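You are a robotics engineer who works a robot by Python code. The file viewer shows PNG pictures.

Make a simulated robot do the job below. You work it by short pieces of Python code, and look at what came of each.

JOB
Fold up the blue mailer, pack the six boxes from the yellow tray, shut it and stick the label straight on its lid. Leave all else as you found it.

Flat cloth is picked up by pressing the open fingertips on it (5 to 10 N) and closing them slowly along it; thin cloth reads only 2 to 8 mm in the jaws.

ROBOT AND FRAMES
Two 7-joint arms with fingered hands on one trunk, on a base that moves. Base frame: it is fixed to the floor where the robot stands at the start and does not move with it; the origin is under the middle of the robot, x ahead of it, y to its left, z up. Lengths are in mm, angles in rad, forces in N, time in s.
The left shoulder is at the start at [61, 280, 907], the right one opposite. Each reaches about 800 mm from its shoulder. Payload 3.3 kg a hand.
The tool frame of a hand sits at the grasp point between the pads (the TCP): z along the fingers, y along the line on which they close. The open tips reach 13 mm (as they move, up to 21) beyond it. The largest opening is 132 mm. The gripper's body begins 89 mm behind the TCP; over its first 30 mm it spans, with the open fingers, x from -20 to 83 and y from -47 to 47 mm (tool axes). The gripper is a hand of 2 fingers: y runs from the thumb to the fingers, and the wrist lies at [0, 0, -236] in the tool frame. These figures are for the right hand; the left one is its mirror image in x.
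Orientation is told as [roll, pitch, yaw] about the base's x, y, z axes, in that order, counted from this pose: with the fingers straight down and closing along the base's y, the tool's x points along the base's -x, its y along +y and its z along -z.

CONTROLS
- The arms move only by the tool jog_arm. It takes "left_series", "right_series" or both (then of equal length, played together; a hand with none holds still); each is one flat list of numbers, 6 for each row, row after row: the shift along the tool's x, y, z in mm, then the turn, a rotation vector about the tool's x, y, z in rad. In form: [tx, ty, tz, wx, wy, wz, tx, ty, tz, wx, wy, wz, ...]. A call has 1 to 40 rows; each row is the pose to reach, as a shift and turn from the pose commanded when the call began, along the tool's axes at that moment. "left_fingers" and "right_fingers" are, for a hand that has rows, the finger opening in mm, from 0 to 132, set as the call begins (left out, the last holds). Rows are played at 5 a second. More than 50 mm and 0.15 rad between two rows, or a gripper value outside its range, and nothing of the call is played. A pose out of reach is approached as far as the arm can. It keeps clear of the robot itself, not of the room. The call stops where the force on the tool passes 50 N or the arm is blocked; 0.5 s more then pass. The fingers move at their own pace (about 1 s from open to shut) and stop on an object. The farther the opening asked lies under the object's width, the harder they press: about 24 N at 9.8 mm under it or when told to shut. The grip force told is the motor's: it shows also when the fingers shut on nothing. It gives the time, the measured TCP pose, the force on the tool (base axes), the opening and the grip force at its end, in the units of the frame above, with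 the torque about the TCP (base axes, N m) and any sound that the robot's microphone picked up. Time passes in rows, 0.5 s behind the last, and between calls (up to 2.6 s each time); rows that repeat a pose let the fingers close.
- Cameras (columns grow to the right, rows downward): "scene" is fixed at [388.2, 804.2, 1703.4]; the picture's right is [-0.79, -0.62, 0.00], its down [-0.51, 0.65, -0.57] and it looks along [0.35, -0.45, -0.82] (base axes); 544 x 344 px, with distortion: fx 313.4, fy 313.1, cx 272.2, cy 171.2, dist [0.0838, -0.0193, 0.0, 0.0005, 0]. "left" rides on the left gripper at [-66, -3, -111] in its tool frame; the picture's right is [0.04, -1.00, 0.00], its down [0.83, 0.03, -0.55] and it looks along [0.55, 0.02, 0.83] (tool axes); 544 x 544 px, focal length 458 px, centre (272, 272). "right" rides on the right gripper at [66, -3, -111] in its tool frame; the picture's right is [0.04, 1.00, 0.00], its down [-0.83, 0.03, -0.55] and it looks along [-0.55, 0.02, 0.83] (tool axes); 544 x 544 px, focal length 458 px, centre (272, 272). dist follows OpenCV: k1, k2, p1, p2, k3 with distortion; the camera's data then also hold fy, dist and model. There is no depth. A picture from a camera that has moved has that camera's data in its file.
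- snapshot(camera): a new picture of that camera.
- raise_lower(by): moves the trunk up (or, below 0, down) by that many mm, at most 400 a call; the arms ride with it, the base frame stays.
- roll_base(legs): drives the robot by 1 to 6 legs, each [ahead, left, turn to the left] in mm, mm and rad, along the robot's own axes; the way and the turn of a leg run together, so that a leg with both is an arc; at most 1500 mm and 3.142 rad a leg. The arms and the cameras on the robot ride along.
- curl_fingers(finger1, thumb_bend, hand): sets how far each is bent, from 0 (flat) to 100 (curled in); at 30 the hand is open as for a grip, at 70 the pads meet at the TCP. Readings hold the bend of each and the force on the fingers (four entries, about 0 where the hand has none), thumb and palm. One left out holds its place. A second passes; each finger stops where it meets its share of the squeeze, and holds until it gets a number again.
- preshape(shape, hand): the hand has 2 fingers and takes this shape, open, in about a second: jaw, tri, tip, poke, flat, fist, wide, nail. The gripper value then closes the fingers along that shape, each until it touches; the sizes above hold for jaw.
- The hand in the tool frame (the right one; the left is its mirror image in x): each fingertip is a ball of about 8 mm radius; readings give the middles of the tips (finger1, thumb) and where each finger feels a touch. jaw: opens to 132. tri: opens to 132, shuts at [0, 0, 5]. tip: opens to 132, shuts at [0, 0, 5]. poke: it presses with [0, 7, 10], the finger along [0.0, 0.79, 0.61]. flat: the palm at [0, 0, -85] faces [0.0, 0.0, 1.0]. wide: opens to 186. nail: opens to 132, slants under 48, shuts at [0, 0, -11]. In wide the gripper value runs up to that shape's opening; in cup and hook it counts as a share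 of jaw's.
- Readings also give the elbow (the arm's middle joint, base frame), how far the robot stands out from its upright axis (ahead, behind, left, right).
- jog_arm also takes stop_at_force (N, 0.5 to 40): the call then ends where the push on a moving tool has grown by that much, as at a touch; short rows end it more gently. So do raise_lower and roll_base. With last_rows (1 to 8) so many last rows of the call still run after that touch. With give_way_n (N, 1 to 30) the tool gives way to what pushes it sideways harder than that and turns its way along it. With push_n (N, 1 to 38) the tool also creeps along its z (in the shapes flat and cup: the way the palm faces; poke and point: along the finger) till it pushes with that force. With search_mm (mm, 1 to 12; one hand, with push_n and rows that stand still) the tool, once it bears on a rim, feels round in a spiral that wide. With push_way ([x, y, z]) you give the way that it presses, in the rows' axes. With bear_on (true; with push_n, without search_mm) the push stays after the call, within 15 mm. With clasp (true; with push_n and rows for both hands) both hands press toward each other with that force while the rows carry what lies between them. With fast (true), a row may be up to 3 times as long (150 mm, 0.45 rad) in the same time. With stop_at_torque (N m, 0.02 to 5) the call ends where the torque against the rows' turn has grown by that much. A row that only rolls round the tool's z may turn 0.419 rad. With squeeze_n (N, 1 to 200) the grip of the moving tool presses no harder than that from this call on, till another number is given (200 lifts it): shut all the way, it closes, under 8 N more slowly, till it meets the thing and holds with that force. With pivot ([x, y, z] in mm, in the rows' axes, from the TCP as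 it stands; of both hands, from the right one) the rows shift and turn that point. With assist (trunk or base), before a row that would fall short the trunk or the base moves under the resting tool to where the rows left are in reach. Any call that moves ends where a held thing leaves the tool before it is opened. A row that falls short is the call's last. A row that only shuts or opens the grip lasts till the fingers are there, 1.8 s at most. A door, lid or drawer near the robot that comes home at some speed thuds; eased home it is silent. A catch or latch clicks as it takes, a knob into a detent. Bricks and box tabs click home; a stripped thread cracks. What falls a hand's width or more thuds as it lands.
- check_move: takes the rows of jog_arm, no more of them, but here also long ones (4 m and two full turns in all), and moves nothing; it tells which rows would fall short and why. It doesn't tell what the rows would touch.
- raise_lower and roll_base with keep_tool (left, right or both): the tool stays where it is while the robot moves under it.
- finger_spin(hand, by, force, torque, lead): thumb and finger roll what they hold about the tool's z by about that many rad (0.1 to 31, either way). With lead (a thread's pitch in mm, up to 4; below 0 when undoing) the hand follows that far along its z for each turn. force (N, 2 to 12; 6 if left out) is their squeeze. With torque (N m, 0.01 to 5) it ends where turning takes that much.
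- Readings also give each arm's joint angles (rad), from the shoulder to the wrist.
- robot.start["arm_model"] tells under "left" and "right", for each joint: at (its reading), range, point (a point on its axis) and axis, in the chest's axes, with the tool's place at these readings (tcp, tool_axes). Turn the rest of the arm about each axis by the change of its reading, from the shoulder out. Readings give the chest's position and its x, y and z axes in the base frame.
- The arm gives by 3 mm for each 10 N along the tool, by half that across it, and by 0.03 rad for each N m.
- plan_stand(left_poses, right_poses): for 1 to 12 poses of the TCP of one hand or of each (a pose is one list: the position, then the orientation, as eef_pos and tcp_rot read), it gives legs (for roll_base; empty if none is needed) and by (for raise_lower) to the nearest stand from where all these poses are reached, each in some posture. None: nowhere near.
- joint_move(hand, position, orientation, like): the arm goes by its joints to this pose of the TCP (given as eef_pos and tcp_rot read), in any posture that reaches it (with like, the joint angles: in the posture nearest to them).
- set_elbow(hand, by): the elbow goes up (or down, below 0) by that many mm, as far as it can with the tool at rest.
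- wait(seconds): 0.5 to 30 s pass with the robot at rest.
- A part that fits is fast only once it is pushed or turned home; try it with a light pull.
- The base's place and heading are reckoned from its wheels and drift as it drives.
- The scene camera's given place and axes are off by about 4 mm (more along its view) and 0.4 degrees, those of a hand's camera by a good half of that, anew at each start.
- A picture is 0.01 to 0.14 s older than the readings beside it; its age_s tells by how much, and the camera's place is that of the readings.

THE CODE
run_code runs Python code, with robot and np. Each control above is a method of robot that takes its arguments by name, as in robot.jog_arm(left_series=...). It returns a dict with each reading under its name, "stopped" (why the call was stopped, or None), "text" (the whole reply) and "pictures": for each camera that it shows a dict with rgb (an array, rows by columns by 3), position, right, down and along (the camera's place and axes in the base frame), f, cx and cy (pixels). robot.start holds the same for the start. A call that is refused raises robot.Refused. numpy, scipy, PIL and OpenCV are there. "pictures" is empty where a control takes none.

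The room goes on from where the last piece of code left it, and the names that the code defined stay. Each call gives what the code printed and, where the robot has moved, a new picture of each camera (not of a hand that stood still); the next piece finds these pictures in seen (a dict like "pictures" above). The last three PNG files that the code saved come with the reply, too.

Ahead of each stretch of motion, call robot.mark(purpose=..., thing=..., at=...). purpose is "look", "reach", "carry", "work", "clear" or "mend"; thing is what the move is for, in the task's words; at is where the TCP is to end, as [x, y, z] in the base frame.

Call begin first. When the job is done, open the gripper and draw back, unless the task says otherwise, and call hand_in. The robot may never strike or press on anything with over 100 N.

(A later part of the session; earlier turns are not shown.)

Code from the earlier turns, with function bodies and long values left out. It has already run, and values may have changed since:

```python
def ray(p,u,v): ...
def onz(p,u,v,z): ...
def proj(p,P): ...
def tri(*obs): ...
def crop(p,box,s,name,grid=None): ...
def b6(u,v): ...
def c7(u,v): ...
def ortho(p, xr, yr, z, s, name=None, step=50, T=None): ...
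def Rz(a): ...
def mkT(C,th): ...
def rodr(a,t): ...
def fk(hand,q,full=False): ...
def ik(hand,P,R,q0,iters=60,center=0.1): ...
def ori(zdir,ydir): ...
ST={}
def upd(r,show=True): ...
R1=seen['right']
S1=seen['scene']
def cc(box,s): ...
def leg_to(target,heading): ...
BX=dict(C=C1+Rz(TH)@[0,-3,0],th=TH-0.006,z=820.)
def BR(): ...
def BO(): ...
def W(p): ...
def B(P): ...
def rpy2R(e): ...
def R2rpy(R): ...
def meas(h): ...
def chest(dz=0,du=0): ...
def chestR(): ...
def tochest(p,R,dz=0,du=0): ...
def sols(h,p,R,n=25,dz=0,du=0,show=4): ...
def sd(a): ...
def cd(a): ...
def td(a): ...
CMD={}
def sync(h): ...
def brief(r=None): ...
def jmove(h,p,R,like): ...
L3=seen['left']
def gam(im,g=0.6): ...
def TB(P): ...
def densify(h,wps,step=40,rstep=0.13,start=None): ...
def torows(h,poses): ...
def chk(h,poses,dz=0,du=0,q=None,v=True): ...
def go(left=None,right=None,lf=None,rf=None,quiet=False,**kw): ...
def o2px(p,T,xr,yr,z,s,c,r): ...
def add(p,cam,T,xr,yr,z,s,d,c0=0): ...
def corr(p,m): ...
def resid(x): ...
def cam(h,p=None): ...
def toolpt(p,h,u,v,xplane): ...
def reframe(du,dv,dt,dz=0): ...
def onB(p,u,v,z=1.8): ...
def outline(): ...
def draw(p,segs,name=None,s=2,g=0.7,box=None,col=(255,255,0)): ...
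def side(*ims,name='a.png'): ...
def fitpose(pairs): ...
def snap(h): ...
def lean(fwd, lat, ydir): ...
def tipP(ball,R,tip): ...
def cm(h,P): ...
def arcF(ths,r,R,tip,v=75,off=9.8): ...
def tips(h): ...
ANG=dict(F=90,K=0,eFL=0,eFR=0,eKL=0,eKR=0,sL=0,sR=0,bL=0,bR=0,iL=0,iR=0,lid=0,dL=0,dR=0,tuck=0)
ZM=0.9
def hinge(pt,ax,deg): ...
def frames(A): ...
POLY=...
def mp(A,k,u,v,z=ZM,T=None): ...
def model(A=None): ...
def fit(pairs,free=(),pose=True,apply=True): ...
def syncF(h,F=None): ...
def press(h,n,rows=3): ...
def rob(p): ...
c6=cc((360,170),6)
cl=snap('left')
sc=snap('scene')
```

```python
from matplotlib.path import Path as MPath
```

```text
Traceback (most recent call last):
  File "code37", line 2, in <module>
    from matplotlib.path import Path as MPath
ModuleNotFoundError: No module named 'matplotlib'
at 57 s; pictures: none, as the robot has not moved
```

```python
def finger_pts(ty,tz,gam_):
    s=np.sign(ty) if abs(ty)>1e-6 else 1; y=abs(ty); tip=np.array([y,tz]); dip=tip+21*np.array([sd(gam_),-cd(gam_)]); mcp=np.array([30,-91.])
    d=dip-mcp; L=min(np.linalg.norm(d),83.9); e=d/np.linalg.norm(d); a=(50**2-34**2+L*L)/(2*L); hh=np.sqrt(max(50**2-a*a,0)); pip=mcp+a*e+hh*np.array([e[1],-e[0]])
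    return [np.array([0,s*p[0],p[1]]) for p in(tip,dip,pip,mcp)]
def fstate(w,shape='jaw'):
    y=w/2+8.3
    if shape=='nail' and w<=48: return (y+1,-11,80)
    if shape=='wide': return (y,-10 if w>150 else 3,0 if w>150 else np.interp(y,[8,22,58,74],[50,42,30,15]))
    return (y,5,np.interp(y,[8,22,58,74],[50,42,30,15]))
def hand_spheres(h,w,shape='jaw'):
    S=[];names_=[]; sx=1 if h=='right' else -1
    def cap(a,b,r,nm,n=None):
        a=np.array(a,float);b=np.array(b,float); n=n or max(2,int(np.linalg.norm(b-a)/6)+1)
        for t in np.linspace(0,1,n): S.append(np.r_[a+(b-a)*t,r]); names_.append(nm)
    y,z,g=fstate(w,shape)
    for s,nm in((1,'f'),(-1,'t')):
        t,d,p,m=finger_pts(s*y,z,g); cap(t,t,8,nm+'tip',1); cap(t+(d-t)*.3,d,8.5,nm+'dist'); cap(d,p,9.5,nm+'mid'); cap(p,m,10.5,nm+'prox')
    cap([0,-27,-108],[0,27,-108],21,'palm'); cap([0,-22,-135],[0,22,-135],27,'palm'); cap([0,0,-155],[0,0,-190],37,'neck'); cap([0,0,-236],[0,0,-236],60,'wrist',1)
    cap([66*sx,0,-116],[66*sx,0,-116],19,'cam',1); cap([66*sx,0,-120],[35*sx,0,-170],9,'cam'); cap([-33*sx,0,-105],[-33*sx,0,-145],12,'lamp')
    return np.array(S),names_
def polydist(P2,poly):
    poly=np.array(poly,float); a=poly; b=np.roll(poly,-1,0); d=b-a
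    t=np.clip(((P2[:,None]-a)*d).sum(2)/(d*d).sum(1),0,1); dist=np.linalg.norm(P2[:,None]-(a+t[...,None]*d),axis=2).min(1)
    cr=((a[:,1]>P2[:,1:2])!=(b[:,1]>P2[:,1:2]))&(P2[:,0:1]<a[:,0]+(P2[:,1:2]-a[:,1])*d[:,0]/np.where(d[:,1]==0,1e-9,d[:,1]))
    return np.where(cr.sum(1)%2==1,0,dist)
def clear(h,pose,w,A,shape='jaw',skip=(),table=True,HS=None):
    S,nm=HS or hand_spheres(h,w,shape); P=S[:,:3]@pose[1].T+pose[0]; T=frames(A); out={}
    for k,pl in POLY.items():
        if k in skip: continue
        Q=(P-T[k][:3,3])@T[k][:3,:3]; d=np.hypot(polydist(Q[:,:2],pl),Q[:,2]-ZM)-S[:,3]-.9; i=d.argmin(); out[k]=(round(float(d[i]),1),nm[i])
    if table:
        d=P[:,2]-S[:,3]; i=d.argmin(); out['table']=(round(float(d[i]),1),nm[i])
    return out
def near(o,lim=12): return {k:v for k,v in sorted(o.items(),key=lambda kv:kv[1][0]) if v[0]<lim}
def handgap(pl,wl,pr,wr,sl='jaw',sr='jaw'):
    A,na=hand_spheres('left',wl,sl);Bq,nb=hand_spheres('right',wr,sr); a=A[:,:3]@pl[1].T+pl[0]; b=Bq[:,:3]@pr[1].T+pr[0]
    d=np.linalg.norm(a[:,None]-b[None],axis=2)-A[:,3:4]-Bq[None,:,3]; i,j=np.unravel_index(d.argmin(),d.shape); return round(float(d[i,j]),1),na[i],nb[j]
def holdR(az,el,h='right'):
    # wrist lies toward the own side, swung by az toward the robot; el is the lean from upright
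    s=1 if h=='right' else -1
    z=np.array([sd(el)*sd(az),s*sd(el)*cd(az),-cd(el)]); y=np.array([-cd(az),s*sd(az),0]); return ori(z,y)
HS=hand_spheres('right',14); res=[]
for hu in(-55,-45,-35,-25):
  for hv in(-60,-80,-95):
    for az in(0,15,30,45):
      for el in(30,40,48):
        R=holdR(az,el); pose=(np.array([hu,hv,16.]),R); A=dict(ANG,F=76,K=128)
        o=clear('right',pose,14,A,skip=('base','sR','iR','sL','iL'),table=False,HS=HS)
        f=min(o['F'][0],o['eFR'][0]); k=min(o[x][0] for x in('K','eKR','lid','dR','tuck'))
        res.append((min(f+4,k),hu,hv,az,el,f,k))
for hv in(-60,-80,-95):
    print(sorted([r_ for r_ in res if r_[2]==hv],reverse=True)[:4])
```

```text
[(4.3, -25, -60, 45, 40, 0.3, 14.3), (-2.2, -35, -60, 15, 48, -6.2, -2.2), (-3.7, -55, -60, 30, 48, -7.7, 35.5), (-4.300000000000001, -25, -60, 45, 48, -8.3, 30.8)]
[(4.3, -25, -80, 45, 40, 0.3, 14.4), (2.8, -35, -80, 45, 30, -0.7, 2.8), (-2.2, -35, -80, 15, 48, -6.2, 0.7), (-3.7, -55, -80, 30, 48, -7.7, 35.7)]
[(4.3, -25, -95, 45, 40, 0.3, 15.0), (3.2, -35, -95, 45, 30, -0.7, 3.2), (3.1, -25, -95, 30, 48, -0.9, 16.7), (1.5, -25, -95, 15, 48, 3.5, 1.5)]
at 57 s; pictures: none, as the robot has not moved
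```

```python
for hu,hv,az,el in[(-22,-75,22,48),(-22,-80,25,48),(-20,-75,28,48),(-20,-70,28,50),(-22,-75,20,52)]:
    R=holdR(az,el); pose=(np.array([hu,hv,15.]),R)
    print((hu,hv,az,el),near(clear('right',pose,14,dict(ANG,F=76,K=128),skip=('base',),table=False),22),rob(pose[0]-236*R[:,2])-[60,0,0])
    sols('right',*pose,n=8,dz=-50,du=60,show=1)
```

```text
(-22, -75, 22, 48) {'eFR': (-4.2, 'cam'), 'dR': (-0.6, 'palm'), 'F': (4.1, 'fprox'), 'lid': (19.5, 'lamp'), 'K': (20.7, 'tprox'), 'eKR': (21.2, 'tprox')} [ 185.3 -155.8  994.6]
   mg 0.34 [0.85, 0.57, -1.75, 2.18, -0.16, -0.85, -0.49] elbow [ 210.3 -413.6 -174.5]
(-22, -80, 25, 48) {'eFR': (-7.8, 'cam'), 'F': (3.5, 'fprox'), 'dR': (4.2, 'palm'), 'sR': (18.5, 'tmid')} [ 176.8 -156.3  994.6]
   mg 0.32 [0.25, 0.5, -1.05, 2.19, -0.49, -0.93, -0.8] elbow [  97.9 -399.7 -254.8]
(-20, -75, 28, 48) {'eFR': (-15.6, 'cam'), 'F': (4.2, 'palm'), 'dR': (5.8, 'palm'), 'lid': (20.5, 'lamp'), 'sR': (20.8, 'tmid')} [ 171.6 -146.6  994.6]
   mg 0.33 [0.04, 0.36, -0.84, 2.19, -0.5, -1.0, -1.02] elbow [  46.5 -365.3 -278.6]
(-20, -70, 28, 50) {'eFR': (-17.2, 'cam'), 'F': (0.2, 'palm'), 'dR': (9.1, 'palm'), 'sR': (18.5, 'cam'), 'iR': (21.3, 'cam'), 'lid': (21.9, 'lamp')} [ 169.1 -146.2  988.4]
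   mg 0.35 [-0.22, 0.13, -0.53, 2.17, -0.62, -0.99, -1.32] elbow [ -21.8 -305.3 -289.1]
(-22, -75, 20, 52) {'eFR': (-1.4, 'cam'), 'F': (3.5, 'fprox'), 'dR': (3.9, 'palm'), 'iR': (13.6, 'cam'), 'sR': (14.0, 'cam'), 'K': (21.1, 'tprox'), 'eKR': (21.3, 'tprox')} [ 186.2 -168.1  982. ]
   mg 0.37 [0.01, 0.36, -0.67, 2.14, -0.75, -0.8, -1.01] elbow [  41.7 -368.  -278.3]
at 57 s; pictures: none, as the robot has not moved
```

```python
Rh2=holdR(16,52); Hh=np.array([-22,-82,15.])
print(near(clear('right',(Hh,Rh2),14,dict(ANG,F=78,K=128),skip=('base',),table=False),22))
Rn=lean(6,-8,[0,-1,0])
syncF('right'); sync('left')
pl=CMD['left'][0]; pr=meas('right')[0]
PL=densify('left',[(pl+[6,0,26],None,13),([95,150,125],Rn,30)])
PR=densify('right',[(pr+[0,0,14],None,11),([20,-55,70],None,25),([-60,-88,135],Rh2,16)])
print(len(PL),len(PR)); chk('left',PL); chk('right',PR)
for i,(a,b) in enumerate(zip(PL,PR+PR[-1:]*20)): print(i,handgap(a,42,b,28,'nail'),near(clear('right',b,28,dict(ANG,F=78),table=False,skip=('base',)),15))
```

```text
{'eFR': (1.6, 'palm'), 'dR': (2.2, 'palm'), 'F': (3.5, 'fprox'), 'iR': (13.6, 'cam'), 'sR': (16.9, 'cam'), 'eKR': (18.7, 'tprox'), 'K': (19.4, 'tprox')}
15 12
left rows 15 min margin (np.float64(0.19), 2) bad [] end q [1.68, 0.47, -1.86, 1.41, -1.17, 0.14, 0.85]
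right rows 12 min margin (np.float64(0.21), 11) bad [] end q [0.85, 0.68, -1.36, 2.3, -0.62, -0.66, -0.29]
0 (124.4, 'tmid', 'lamp') {'K': (8.6, 'ttip')}
1 (125.0, 'tmid', 'lamp') {}
2 (128.6, 'tmid', 'lamp') {}
3 (126.1, 'ftip', 'fmid') {}
4 (123.2, 'fmid', 'fmid') {}
5 (118.6, 'fmid', 'fdist') {}
6 (116.6, 'fmid', 'ftip') {}
7 (119.8, 'fmid', 'ftip') {}
8 (128.9, 'fmid', 'ftip') {}
9 (138.7, 'fmid', 'ttip') {}
10 (153.5, 'fmid', 'ttip') {}
11 (172.5, 'fmid', 'ttip') {}
12 (185.1, 'fmid', 'ttip') {}
13 (199.4, 'fmid', 'ttip') {}
14 (214.9, 'fmid', 'ttip') {}
at 57 s; pictures: none, as the robot has not moved
```

```python
robot.mark(purpose='reach',thing='left side flap of the lid (left hand), base (right hand)',at=W([222,160,40]).tolist())
r=go(left=PL,right=PR,lf=42,quiet=True); print(r['stopped'])
cl=snap('left'); cr=snap('right'); K2=(cl,cr); im=[draw(cl,model(dict(ANG,F=76)),s=1),draw(cr,model(dict(ANG,F=76)),s=1)]; side(*im,name='b.png')
r=upd(robot.roll_base(legs=[[60,0,0]]),False); print(r['stopped'],ST['robot x, y, heading'])
r=upd(robot.raise_lower(by=-50),False); sync('left');sync('right'); brief(r)
cl=snap('left'); cr=snap('right'); side(draw(cl,model(dict(ANG,F=76)),s=1),draw(cr,model(dict(ANG,F=76)),s=1))
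```

```text
None
None [323.9, 447.3, -0.17]
left  p [155.1 155.4  75.7] z [0.1, -0.14, -0.98] y [-0.02, -0.99, 0.14] F [ 0.1 -0.1  0.4] w 41.5 g 0.0 ff [0.0, 0.0, 0.0, 0.0, 0.0, 0.0]
      q [1.47, 0.5, -1.43, 1.37, -1.46, -0.09, 0.74] tips [[0.2, 28.2, -11.4], [0.5, -30.2, -10.8]] nail [61.0, 45.0]
right p [ -2.2 -83.7  82.7] z [0.21, 0.75, -0.63] y [-0.96, 0.28, 0.01] F [-0.1 -0.2 -0.5] w 27.7 g 0.0 ff [0.0, 0.0, 0.0, 0.0, 0.0, 0.1]
      q [0.68, 0.62, -1.11, 2.32, -0.86, -0.7, -0.27] tips [[-0.5, 22.1, 4.6], [0.3, -23.2, 4.9]] jaw [61.0, 61.0]
t 63.9 stopped None []
at 64 s; pictures: scene, right, left, b.png, a.png
```

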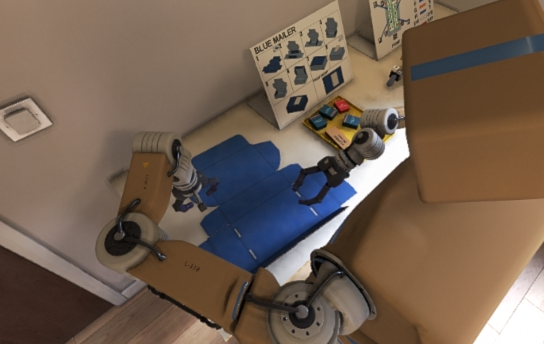

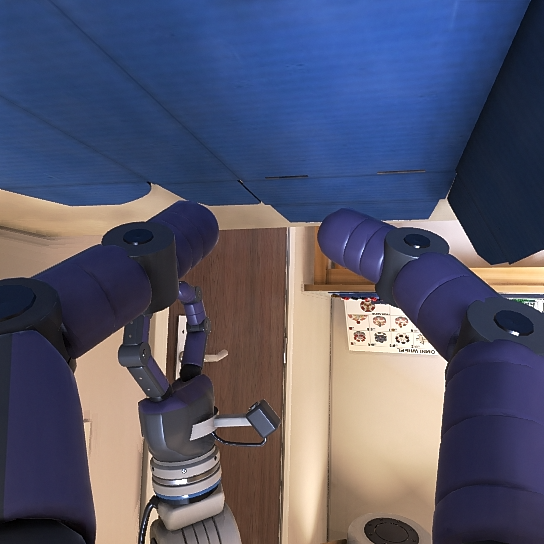

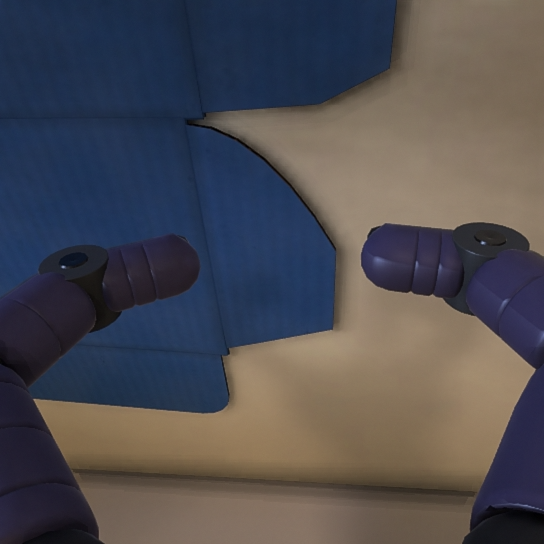

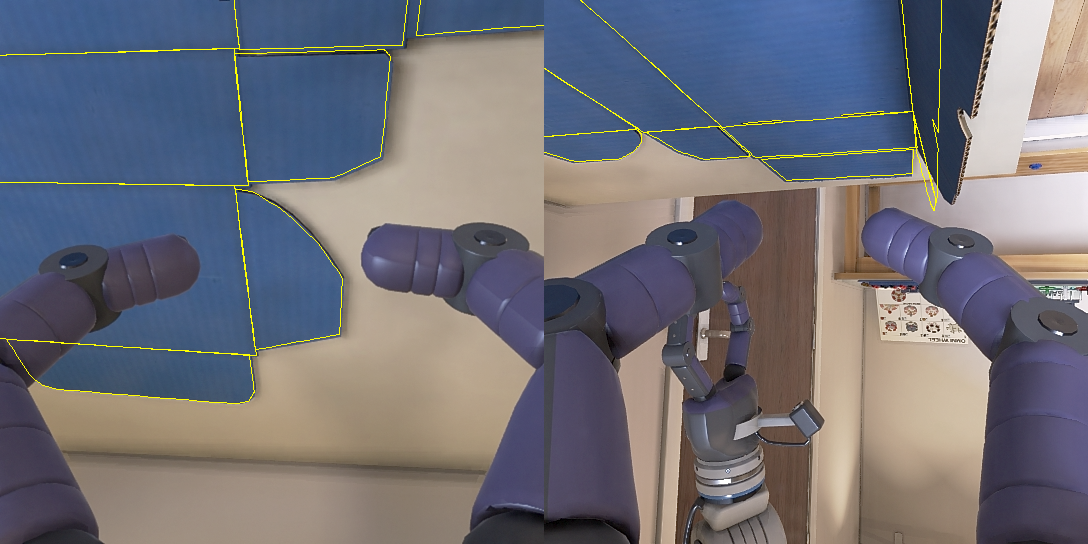

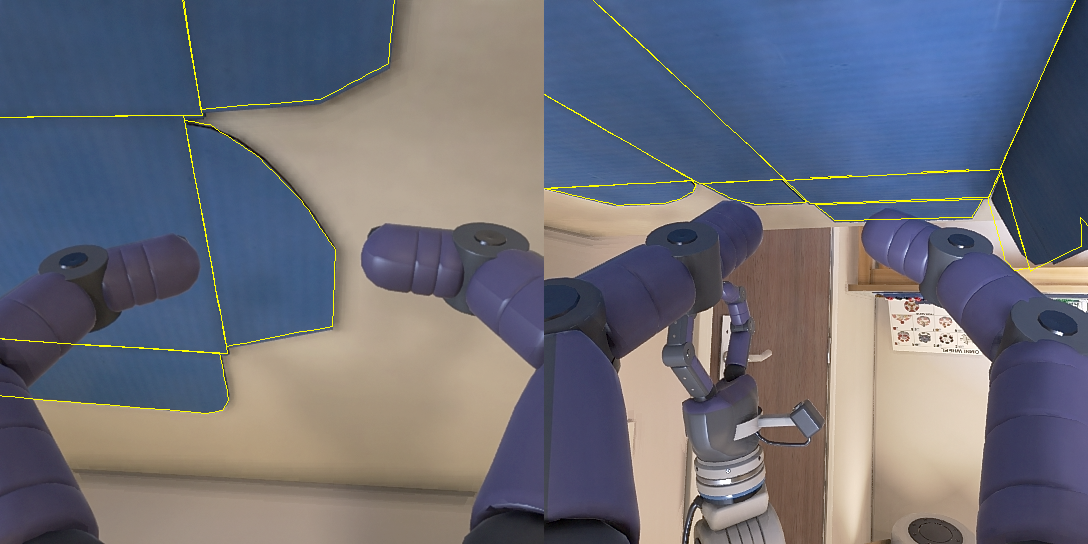

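```python
c=K2[1]
gam(crop(c,(340,0,500,220),5,'a.png')).save('a.png')
fit([(c,(414.5,110),('F',-148.7,-10)),(c,(427,139),('F',-148.7,10)),(c,(408,203),('eFL',-143.3,164.9))],free=('F',),pose=False)
fit([(cr,(492,265),('eFL',-143.3,164.9)),(cr,(470,251),('eFL',-130.9,189.2,1.8))],free=('F',),pose=False)
fit([(cl,(335.5,248),('dL',215,172.7,1.8)),(cl,(333,329),('dL',268.1,172.7,1.8)),(cl,(390,68),('eKL',130.9,189.2,1.8)),(cl,(320,103),('eKL',143.3,164.9,1.8)),(cl,(229,354),('lid',297.9,109.4,1.8))])
gam(crop(cl,(340,200,480,320),8,'b.png'),0.5).save('b.png')
```

```text
shift [0. 0.] turn deg 0.00 {'F': 65.1} res [10.7, 10.2, -4.9, -1.3, -2.4, 2.4]
shift [0. 0.] turn deg 0.00 {'F': 63.8} res [-2.3, -0.6, 4.3, 3.8]
shift [0.4 0.6] turn deg -0.09 {} res [0.3, 3.8, -0.0, -0.9, -0.7, -1.5, 0.9, -0.9, -1.0, 1.7]
at 64 s; pictures: a.png, b.png
```

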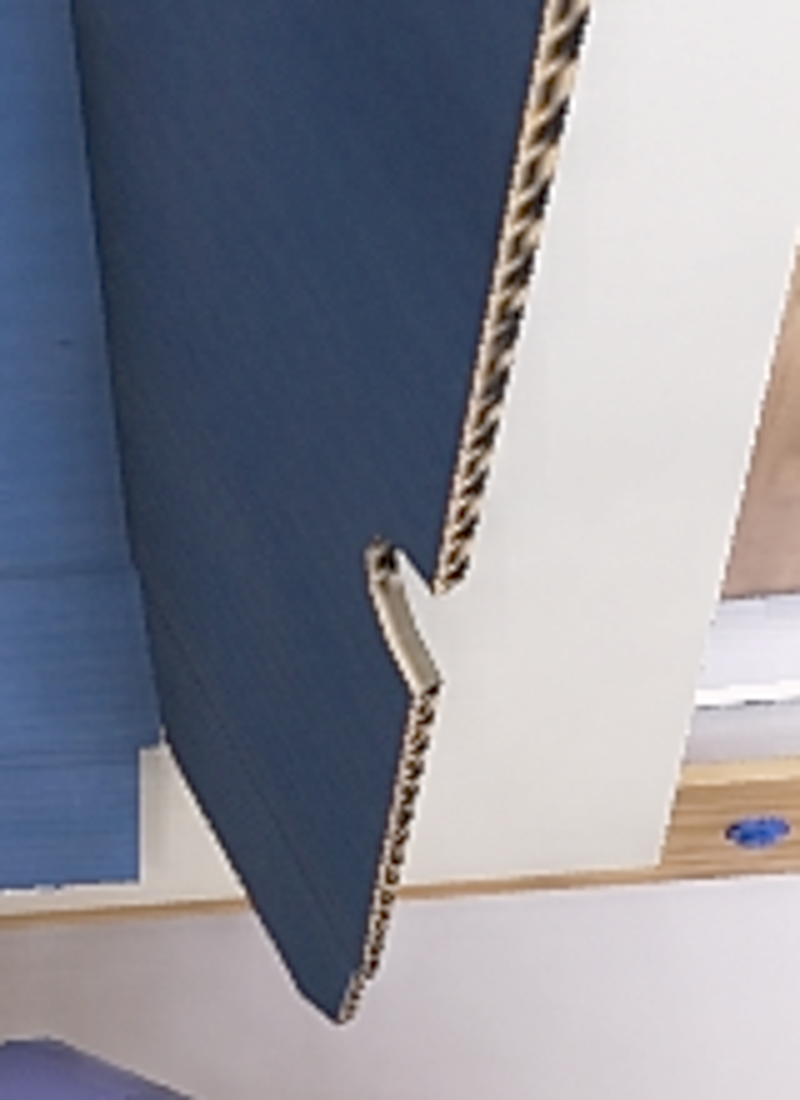

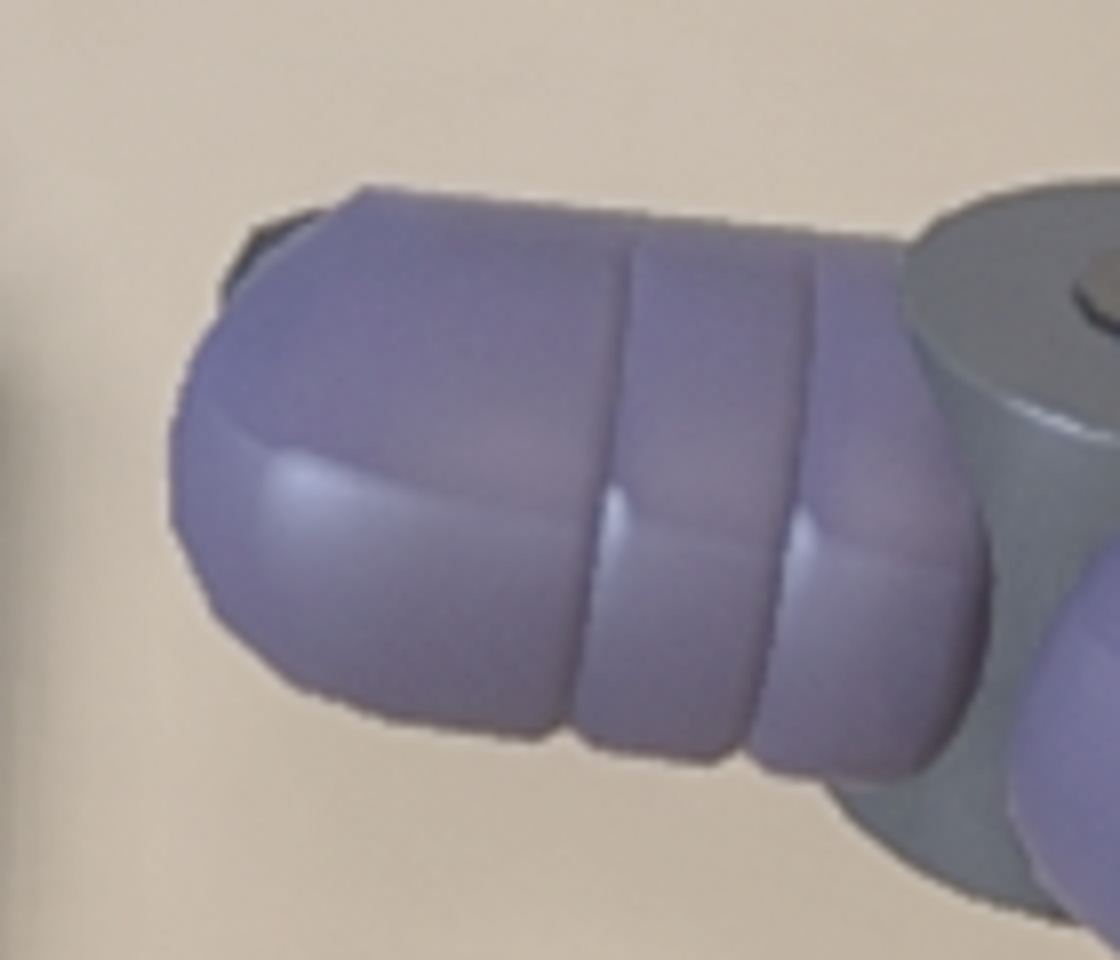

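```python
ANG['F']=65
print('thumb DIP',toolpt(cl,'left',490,238,-9),'finger DIP',toolpt(cl,'left',71,261,-9),ST['left_fingertips'])
Rn=lean(3,-3,[0,-1,0]); tipT=np.array([0.5,-30.2,-10.8])
PR=densify('right',[([-20,-82,40],Rh2,14),([-20,-82,19],Rh2,8)])
PL=densify('left',[tipP([226,186,30],Rn,tipT)+(18,),tipP([226,185,14],Rn,tipT)+(8,)])
chk('left',PL);chk('right',PR); cm('left',PL)
robot.mark(purpose='reach',thing='left side flap of the lid (left hand), base (right hand)',at=W(PL[-1][0]).tolist())
r=go(left=PL,right=PR,rf=14,quiet=True)
r=press('right',33); brief(r); print(tips('left'),tips('right'))
```

```text
thumb DIP [ -9.  -50.4 -20.3] finger DIP [ -9.   45.5 -23.2] [[0.2, 28.2, -11.4], [0.5, -30.2, -10.8]]
left rows 9 min margin (np.float64(0.14), 0) bad [] end q [1.52, -0.05, -2.39, 0.47, -0.95, 0.67, 0.7]
right rows 7 min margin (np.float64(0.22), 0) bad [] end q [0.38, 0.62, -1.11, 2.17, -0.52, -0.67, -0.78]
check: every row is in reach
left fingertips at the last pose, as now bent (base frame): [[885.0, 527.0, 839.0], [901.0, 584.0, 836.0]]
left  p [225.4 154.5   3.6] z [0.06, -0.05, -1.0] y [-0.0, -1.0, 0.05] F [ 0.2 -0.  -0.2] w 41.5 g 0.1 ff [0.1, 0.1, 0.0, 0.0, 0.0, 0.0]
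      q [1.49, -0.07, -2.28, 0.37, -1.07, 0.61, 0.56] tips [[0.2, 28.2, -11.4], [0.5, -30.2, -10.8]] nail [61.0, 45.0]
right p [-17.8 -81.9  12.8] z [0.23, 0.77, -0.6] y [-0.96, 0.28, -0.0] F [-0.8 -3.2 27.7] w 16.2 g 0.9 ff [9.6, 0.0, 0.1, 0.1, 17.0, 0.1]
      q [0.35, 0.64, -1.12, 2.15, -0.44, -0.63, -0.85] tips [[0.4, 15.1, 5.0], [0.1, -15.6, 4.1]] jaw [66.0, 65.0]
t 67.6 stopped None ['left_mean force: [-0.24, 0.03, -0.14]', 'right_mean force: [-0.12, -1.73, 13.87]', 'right_still pressing with: 33', 'right_touch: [[4.5, 14.0, 13.7], [5.3, -17.4, 14.4]]', "right joints allow a turn about the tool's z of: [4.189, -2.269]"]
[array([224.9, 126.8,  16.3]), array([225.4, 185.1,  13. ])] [array([-31.3, -74.1,   9.4]), array([ -2. , -83.1,  10.3])]
at 68 s; pictures: scene, right, left
```

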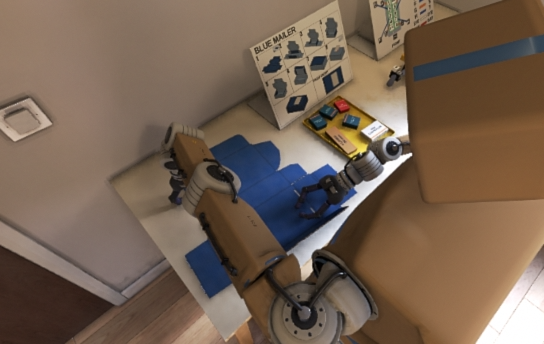

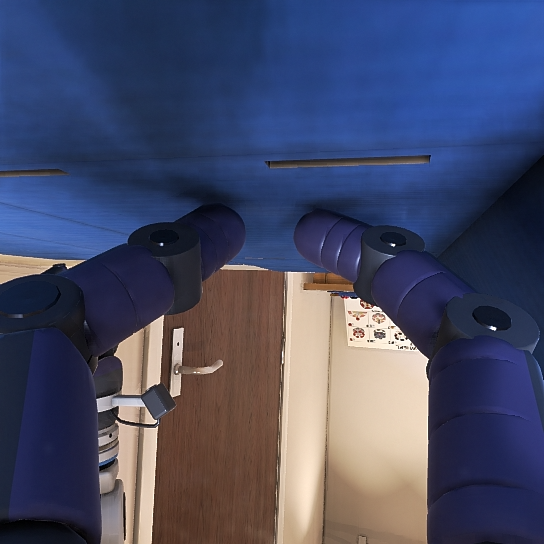

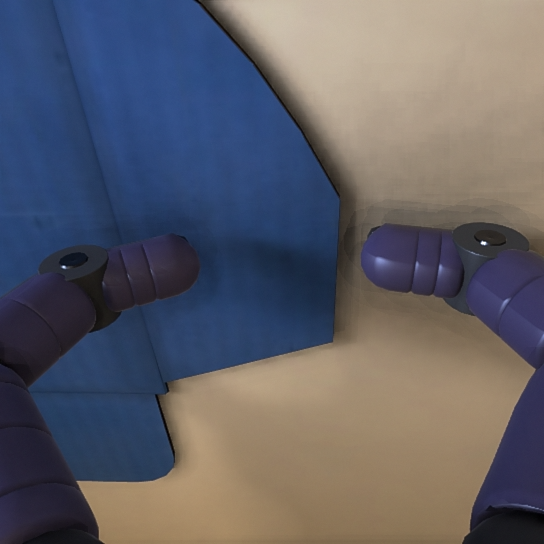

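```python
cl=cam('left'); print('edge',onB(cl,339,193),onB(cl,332.5,342))
robot.mark(purpose='work',thing='left side flap of the lid (nail under its edge)',at=W([226,143,0]).tolist())
sync('left'); p,R=CMD['left']
r=go(left=[(p,R)]*2+[(p+[0,-d,0],R) for d in(2,4,6,8,9.5,11,12,12)],push_n=3,down=True)
print(tips('left'))
cl=snap('left'); print('edge',onB(cl,339,193)); gam(crop(cl,(300,160,500,360),6,'a.png'),0.6).save('a.png')
```

```text
edge [213.1 172.8   1.8] [269.8 173.    1.8]
left  p [224.1 144.2  -2.9] z [0.06, -0.04, -1.0] y [-0.0, -1.0, 0.04] F [-0.2  2.5  3. ] w 42.5 g 0.1 ff [0.0, 0.1, 0.1, 0.0, 4.8, 0.0]
      q [1.47, -0.1, -2.34, 0.36, -1.03, 0.64, 0.61] tips [[-0.1, 24.5, -12.3], [0.1, -32.0, -11.0]] nail [65.0, 41.0]
right p [-17.1 -83.1  13.5] z [0.23, 0.77, -0.59] y [-0.96, 0.28, -0.01] F [-1.2 -6.  34.5] w 14.1 g 0.0 ff [6.2, 0.1, 0.1, 0.1, 28.0, 0.0]
      q [0.34, 0.64, -1.12, 2.15, -0.42, -0.62, -0.87] tips [[0.4, 15.1, 5.0], [-1.1, -15.6, 5.9]] jaw [66.0, 66.0]
t 70.1 stopped None ['left_touch: [-, [0.8, -26.5, -4.2]]', 'right_still pressing with: 33', 'right_touch: [[4.9, 13.8, 14.2], [5.2, -16.5, 14.6]]', "left joints allow a turn about the tool's z of: [4.014, -2.269]"]
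[array([223.2, 120.3,  10.5]), array([223.7, 176.7,   6.6])]
edge [208.3 160.9   1.8]
at 70 s; pictures: scene, left, a.png
```

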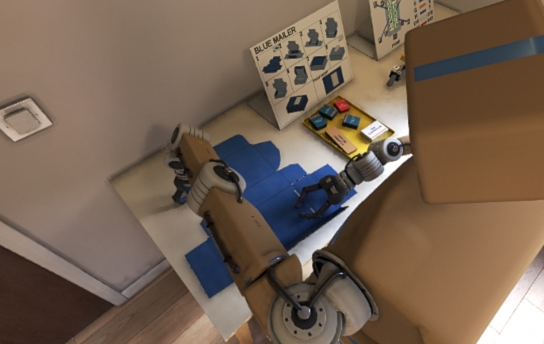

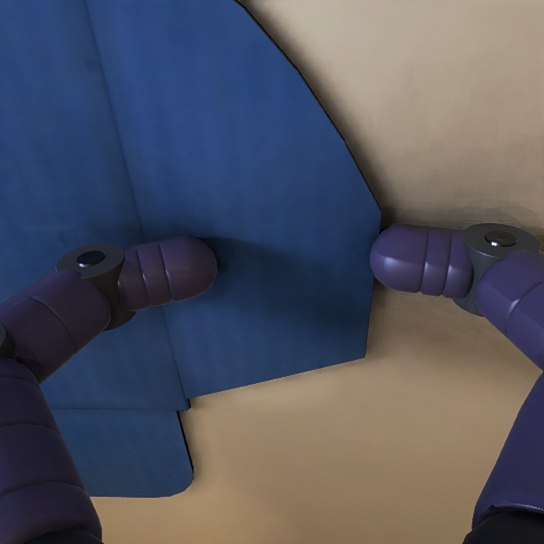

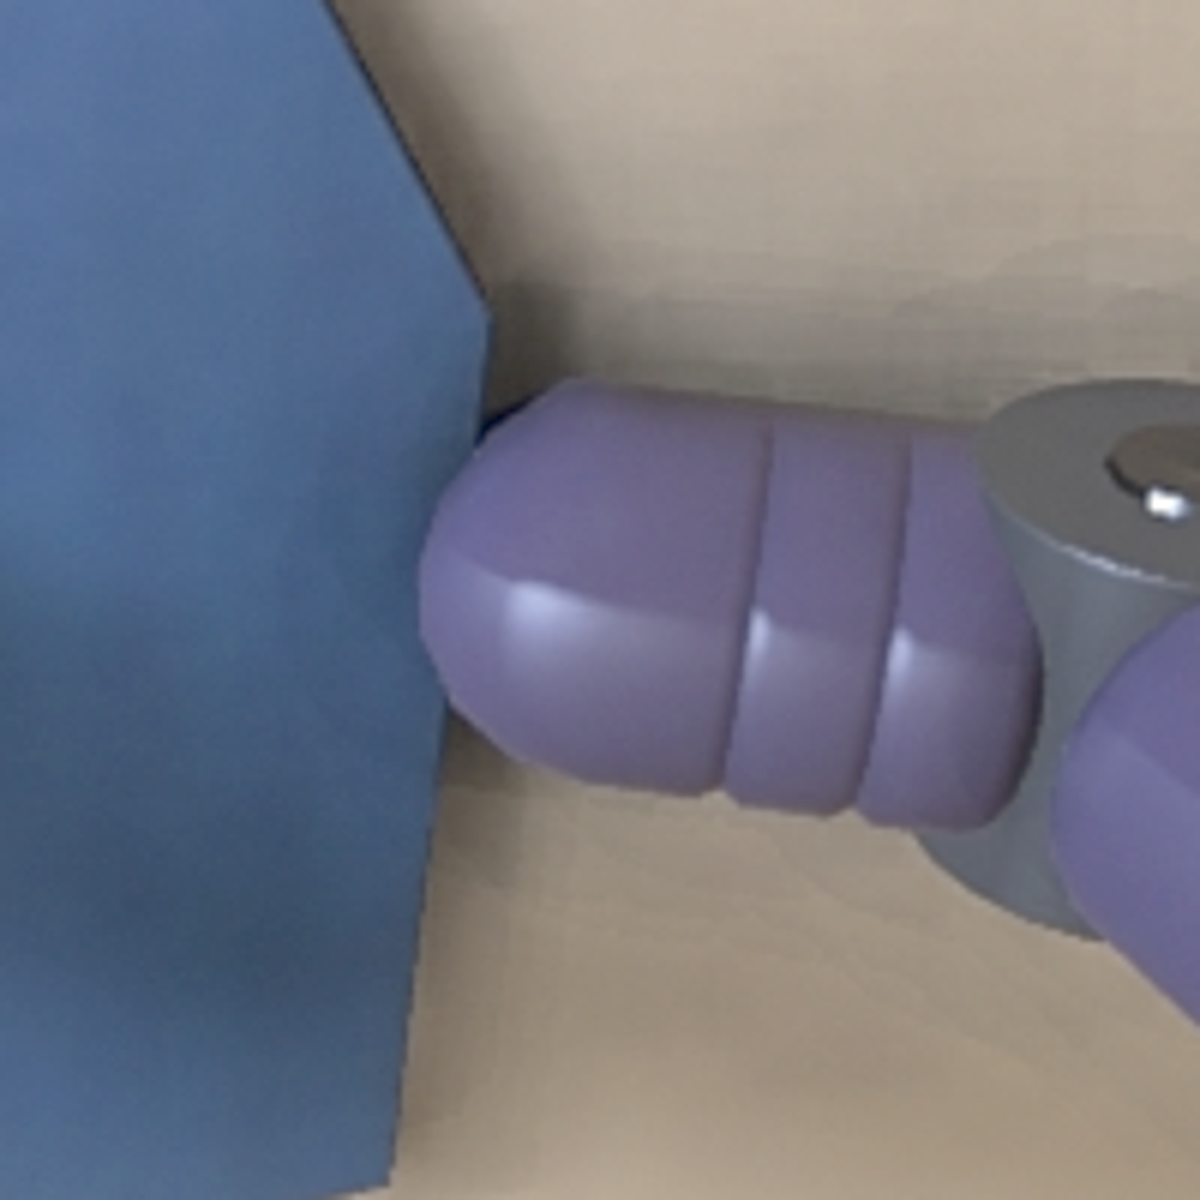

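```python
print(onB(cl,381.5,213),onB(cl,365.5,357.5),onB(cl,189.5,409),onB(cl,189,398))
draw(cl,model(),'a.png',s=3,box=(100,120,544,520))
fit([(cl,(381.5,213),('dL',215,172.7,1.8)),(cl,(365.5,357.5),('dL',268.1,172.7,1.8)),(cl,(189.5,409),('lid',297.9,109.4,1.8))],free=('dL',),pose=False,apply=False)
```

```text
[214.2 172.    1.8] [268.8 172.2   1.8] [297.  109.1   1.8] [290.5 109.9   1.8]
shift [0. 0.] turn deg 0.00 {'dL': -0.3} res [2.1, 1.8, 1.4, -2.2, 1.2, 1.4]
at 70 s; pictures: a.png
```

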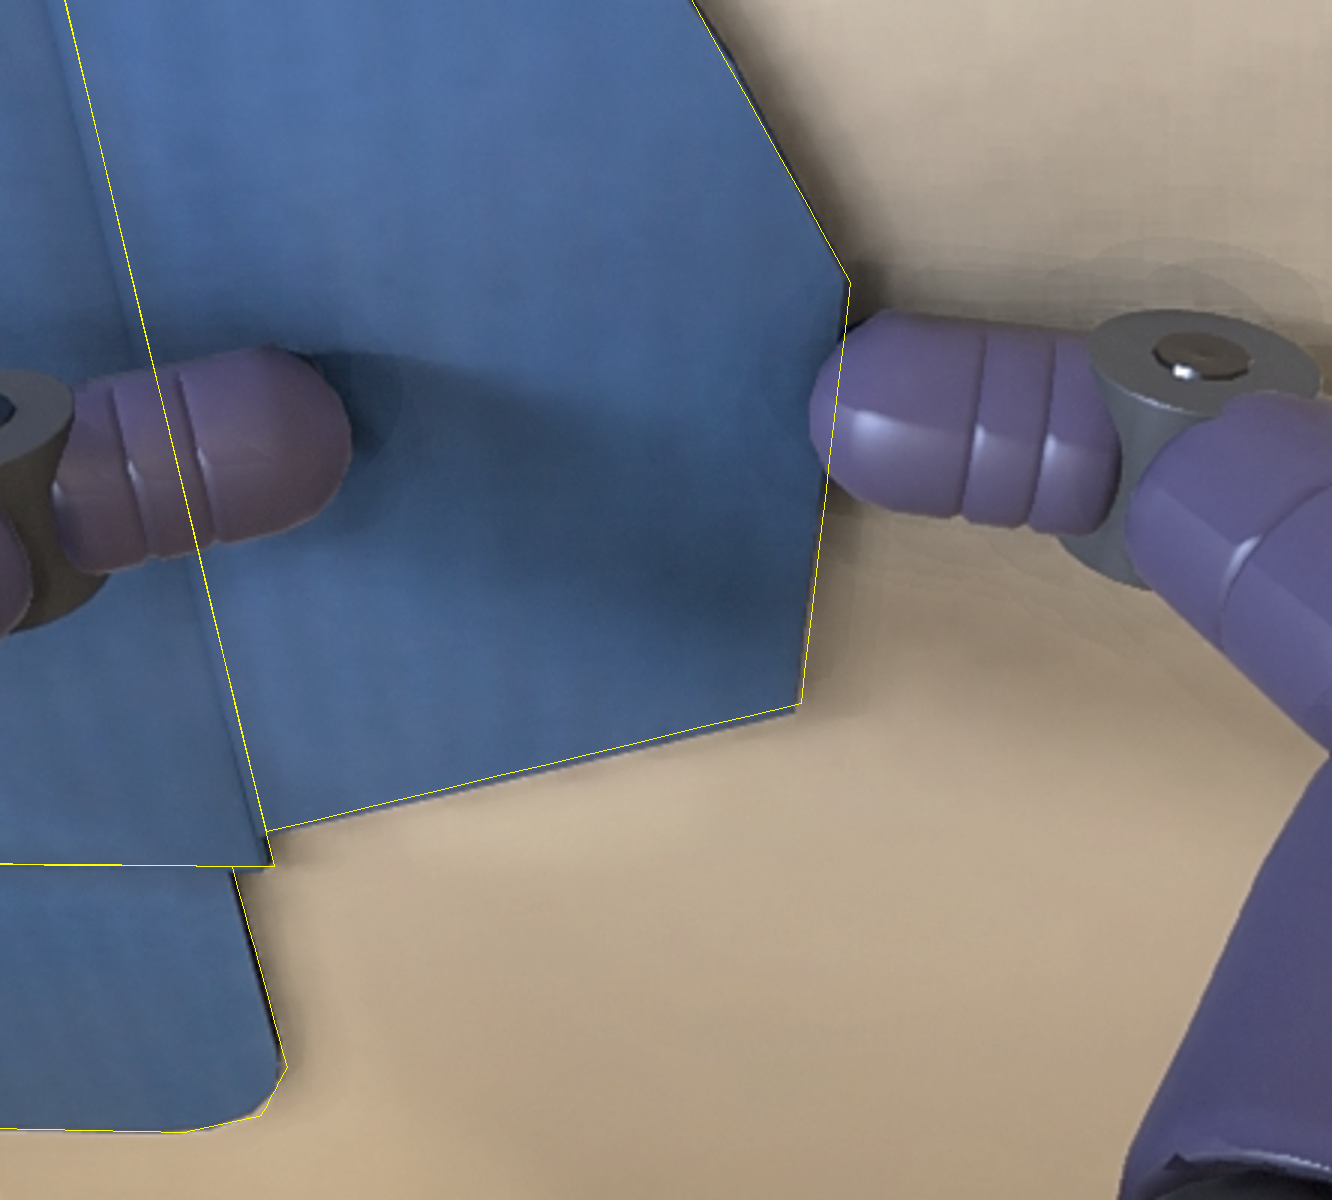

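```python
p,R=meas('left'); sync('left')
r=go(left=[(p+[0,-d,0],R) for d in(1.5,3,4,4)],push_n=3,down=True)
print(tips('left'))
cl=snap('left'); draw(cl,model(),'a.png',s=3,box=(100,120,544,520))
```

```text
left  p [225.5 142.5  -1.9] z [0.06, -0.04, -1.0] y [-0.0, -1.0, 0.04] F [1.2 9.8 2.6] w 45.1 g 0.1 ff [0.0, 0.1, 0.1, 0.1, 11.0, 0.0]
      q [1.47, -0.11, -2.35, 0.36, -1.02, 0.65, 0.63] tips [[0.6, 28.5, -10.7], [-0.2, -32.4, -9.8]] nail [62.0, 42.0]
right p [-19.1 -82.2  14.6] z [0.23, 0.77, -0.59] y [-0.96, 0.28, -0.01] F [-2.8 -8.2 33.9] w 12.4 g 0.1 ff [11.0, 0.1, 0.0, 0.1, 23.7, 0.0]
      q [0.35, 0.64, -1.12, 2.15, -0.43, -0.62, -0.86] tips [[0.2, 14.0, 5.2], [0.2, -16.1, 4.8]] jaw [66.0, 66.0]
t 71.4 stopped None ['left_touch: [-, [-1.2, -26.7, -2.7]]', 'right_still pressing with: 33', 'right_touch: [[5.6, 13.4, 13.3], [4.3, -17.7, 14.5]]', "left joints allow a turn about the tool's z of: [4.014, -2.269]"]
[array([225.4, 114.5,  10. ]), array([224.8, 175.3,   6.5])]
at 71 s; pictures: scene, a.png
```

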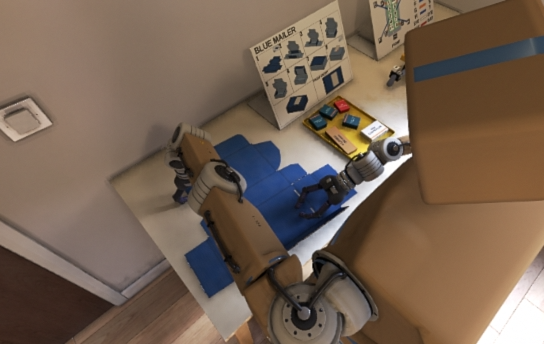

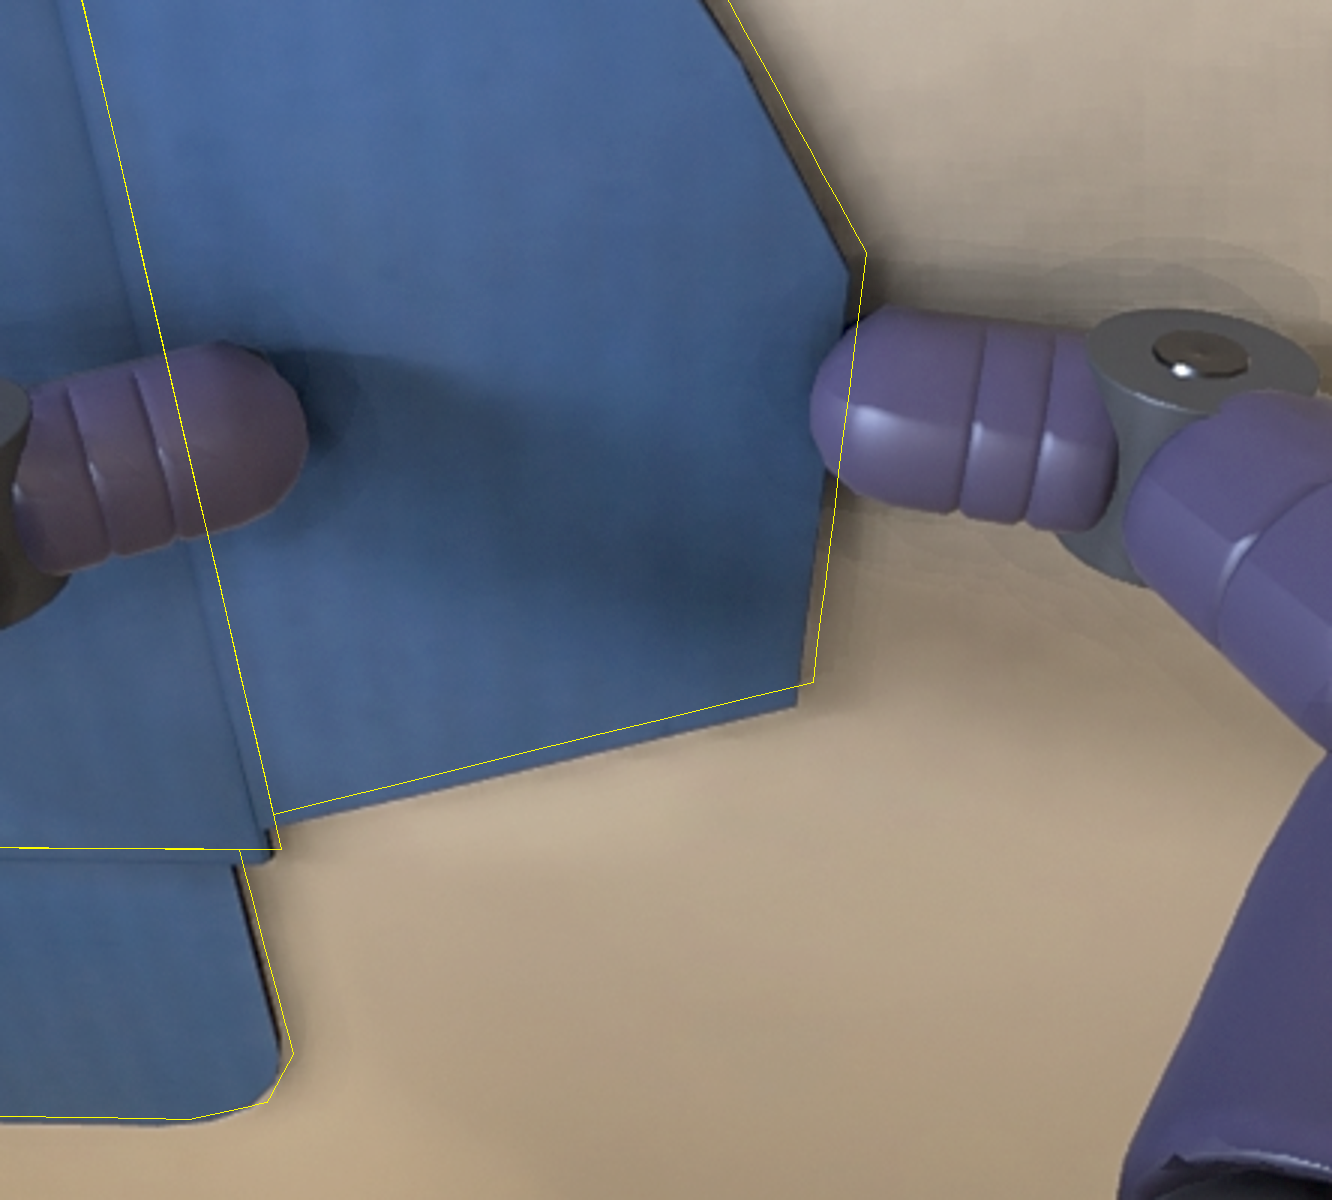

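```python
c3=cc((100,120),3)
fit([(cl,c3(849,273),('dL',215,172.7,1.8)),(cl,c3(797,705),('dL',268.1,172.7,1.8)),(cl,c3(272,861),('lid',297.9,109.4,1.8))])
syncF('left'); p0,R=meas('left')
def arcD(al,pre=2.2,r=63.3): return (p0+[0,r*(cd(al)-1)+2.2-pre*cd(al),r*sd(al)-pre*sd(al)],R)
P=[arcD(a) for a in(3,7,12,18,25,32,40)]; chk('left',P+[arcD(95)])
robot.mark(purpose='work',thing='left side flap of the lid (fold it up)',at=W(arcD(95)[0]).tolist())
r=go(left=P); print(tips('left'))
cl=snap('left'); draw(cl,model(dict(ANG,dL=40)),'a.png',s=2)
```

```text
shift [ 1.4 -1. ] turn deg -0.11 {} res [0.0, 0.9, 0.6, -1.9, -0.7, 0.8]
left rows 8 min margin (np.float64(0.12), 0) bad [] end q [1.65, -0.21, -2.41, 0.53, -1.01, 0.73, 0.86]
left  p [223.6 131.9  38.4] z [0.06, -0.05, -1.0] y [-0.0, -1.0, 0.05] F [1.6 6.6 3.2] w 40.6 g 0.1 ff [0.0, 0.0, 0.0, 0.0, 6.8, 0.1]
      q [1.56, -0.09, -2.18, 0.42, -1.18, 0.54, 0.55] tips [[0.6, 28.5, -10.7], [-0.2, -27.2, -13.5]] nail [62.0, 46.0]
right p [-19.3 -82.1  13.7] z [0.23, 0.77, -0.59] y [-0.96, 0.28, -0.01] F [-0.8 -7.3 32.8] w 14.1 g 0.1 ff [12.8, 0.0, 0.0, 0.0, 21.0, 0.0]
      q [0.35, 0.64, -1.12, 2.15, -0.43, -0.62, -0.86] tips [[0.2, 14.4, 5.2], [0.4, -15.1, 4.0]] jaw [66.0, 66.0]
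t 73.3 stopped None ['left_touch: [-, [-5.7, -21.1, -5.5]]', 'right_still pressing with: 33', 'right_touch: [[5.5, 14.1, 14.6], [4.6, -16.6, 13.8]]', "left joints allow a turn about the tool's z of: [4.014, -2.443]"]
[array([223.6, 103.9,  50.4]), array([222.7, 159.7,  50.6])]
at 73 s; pictures: scene, left, a.png
```

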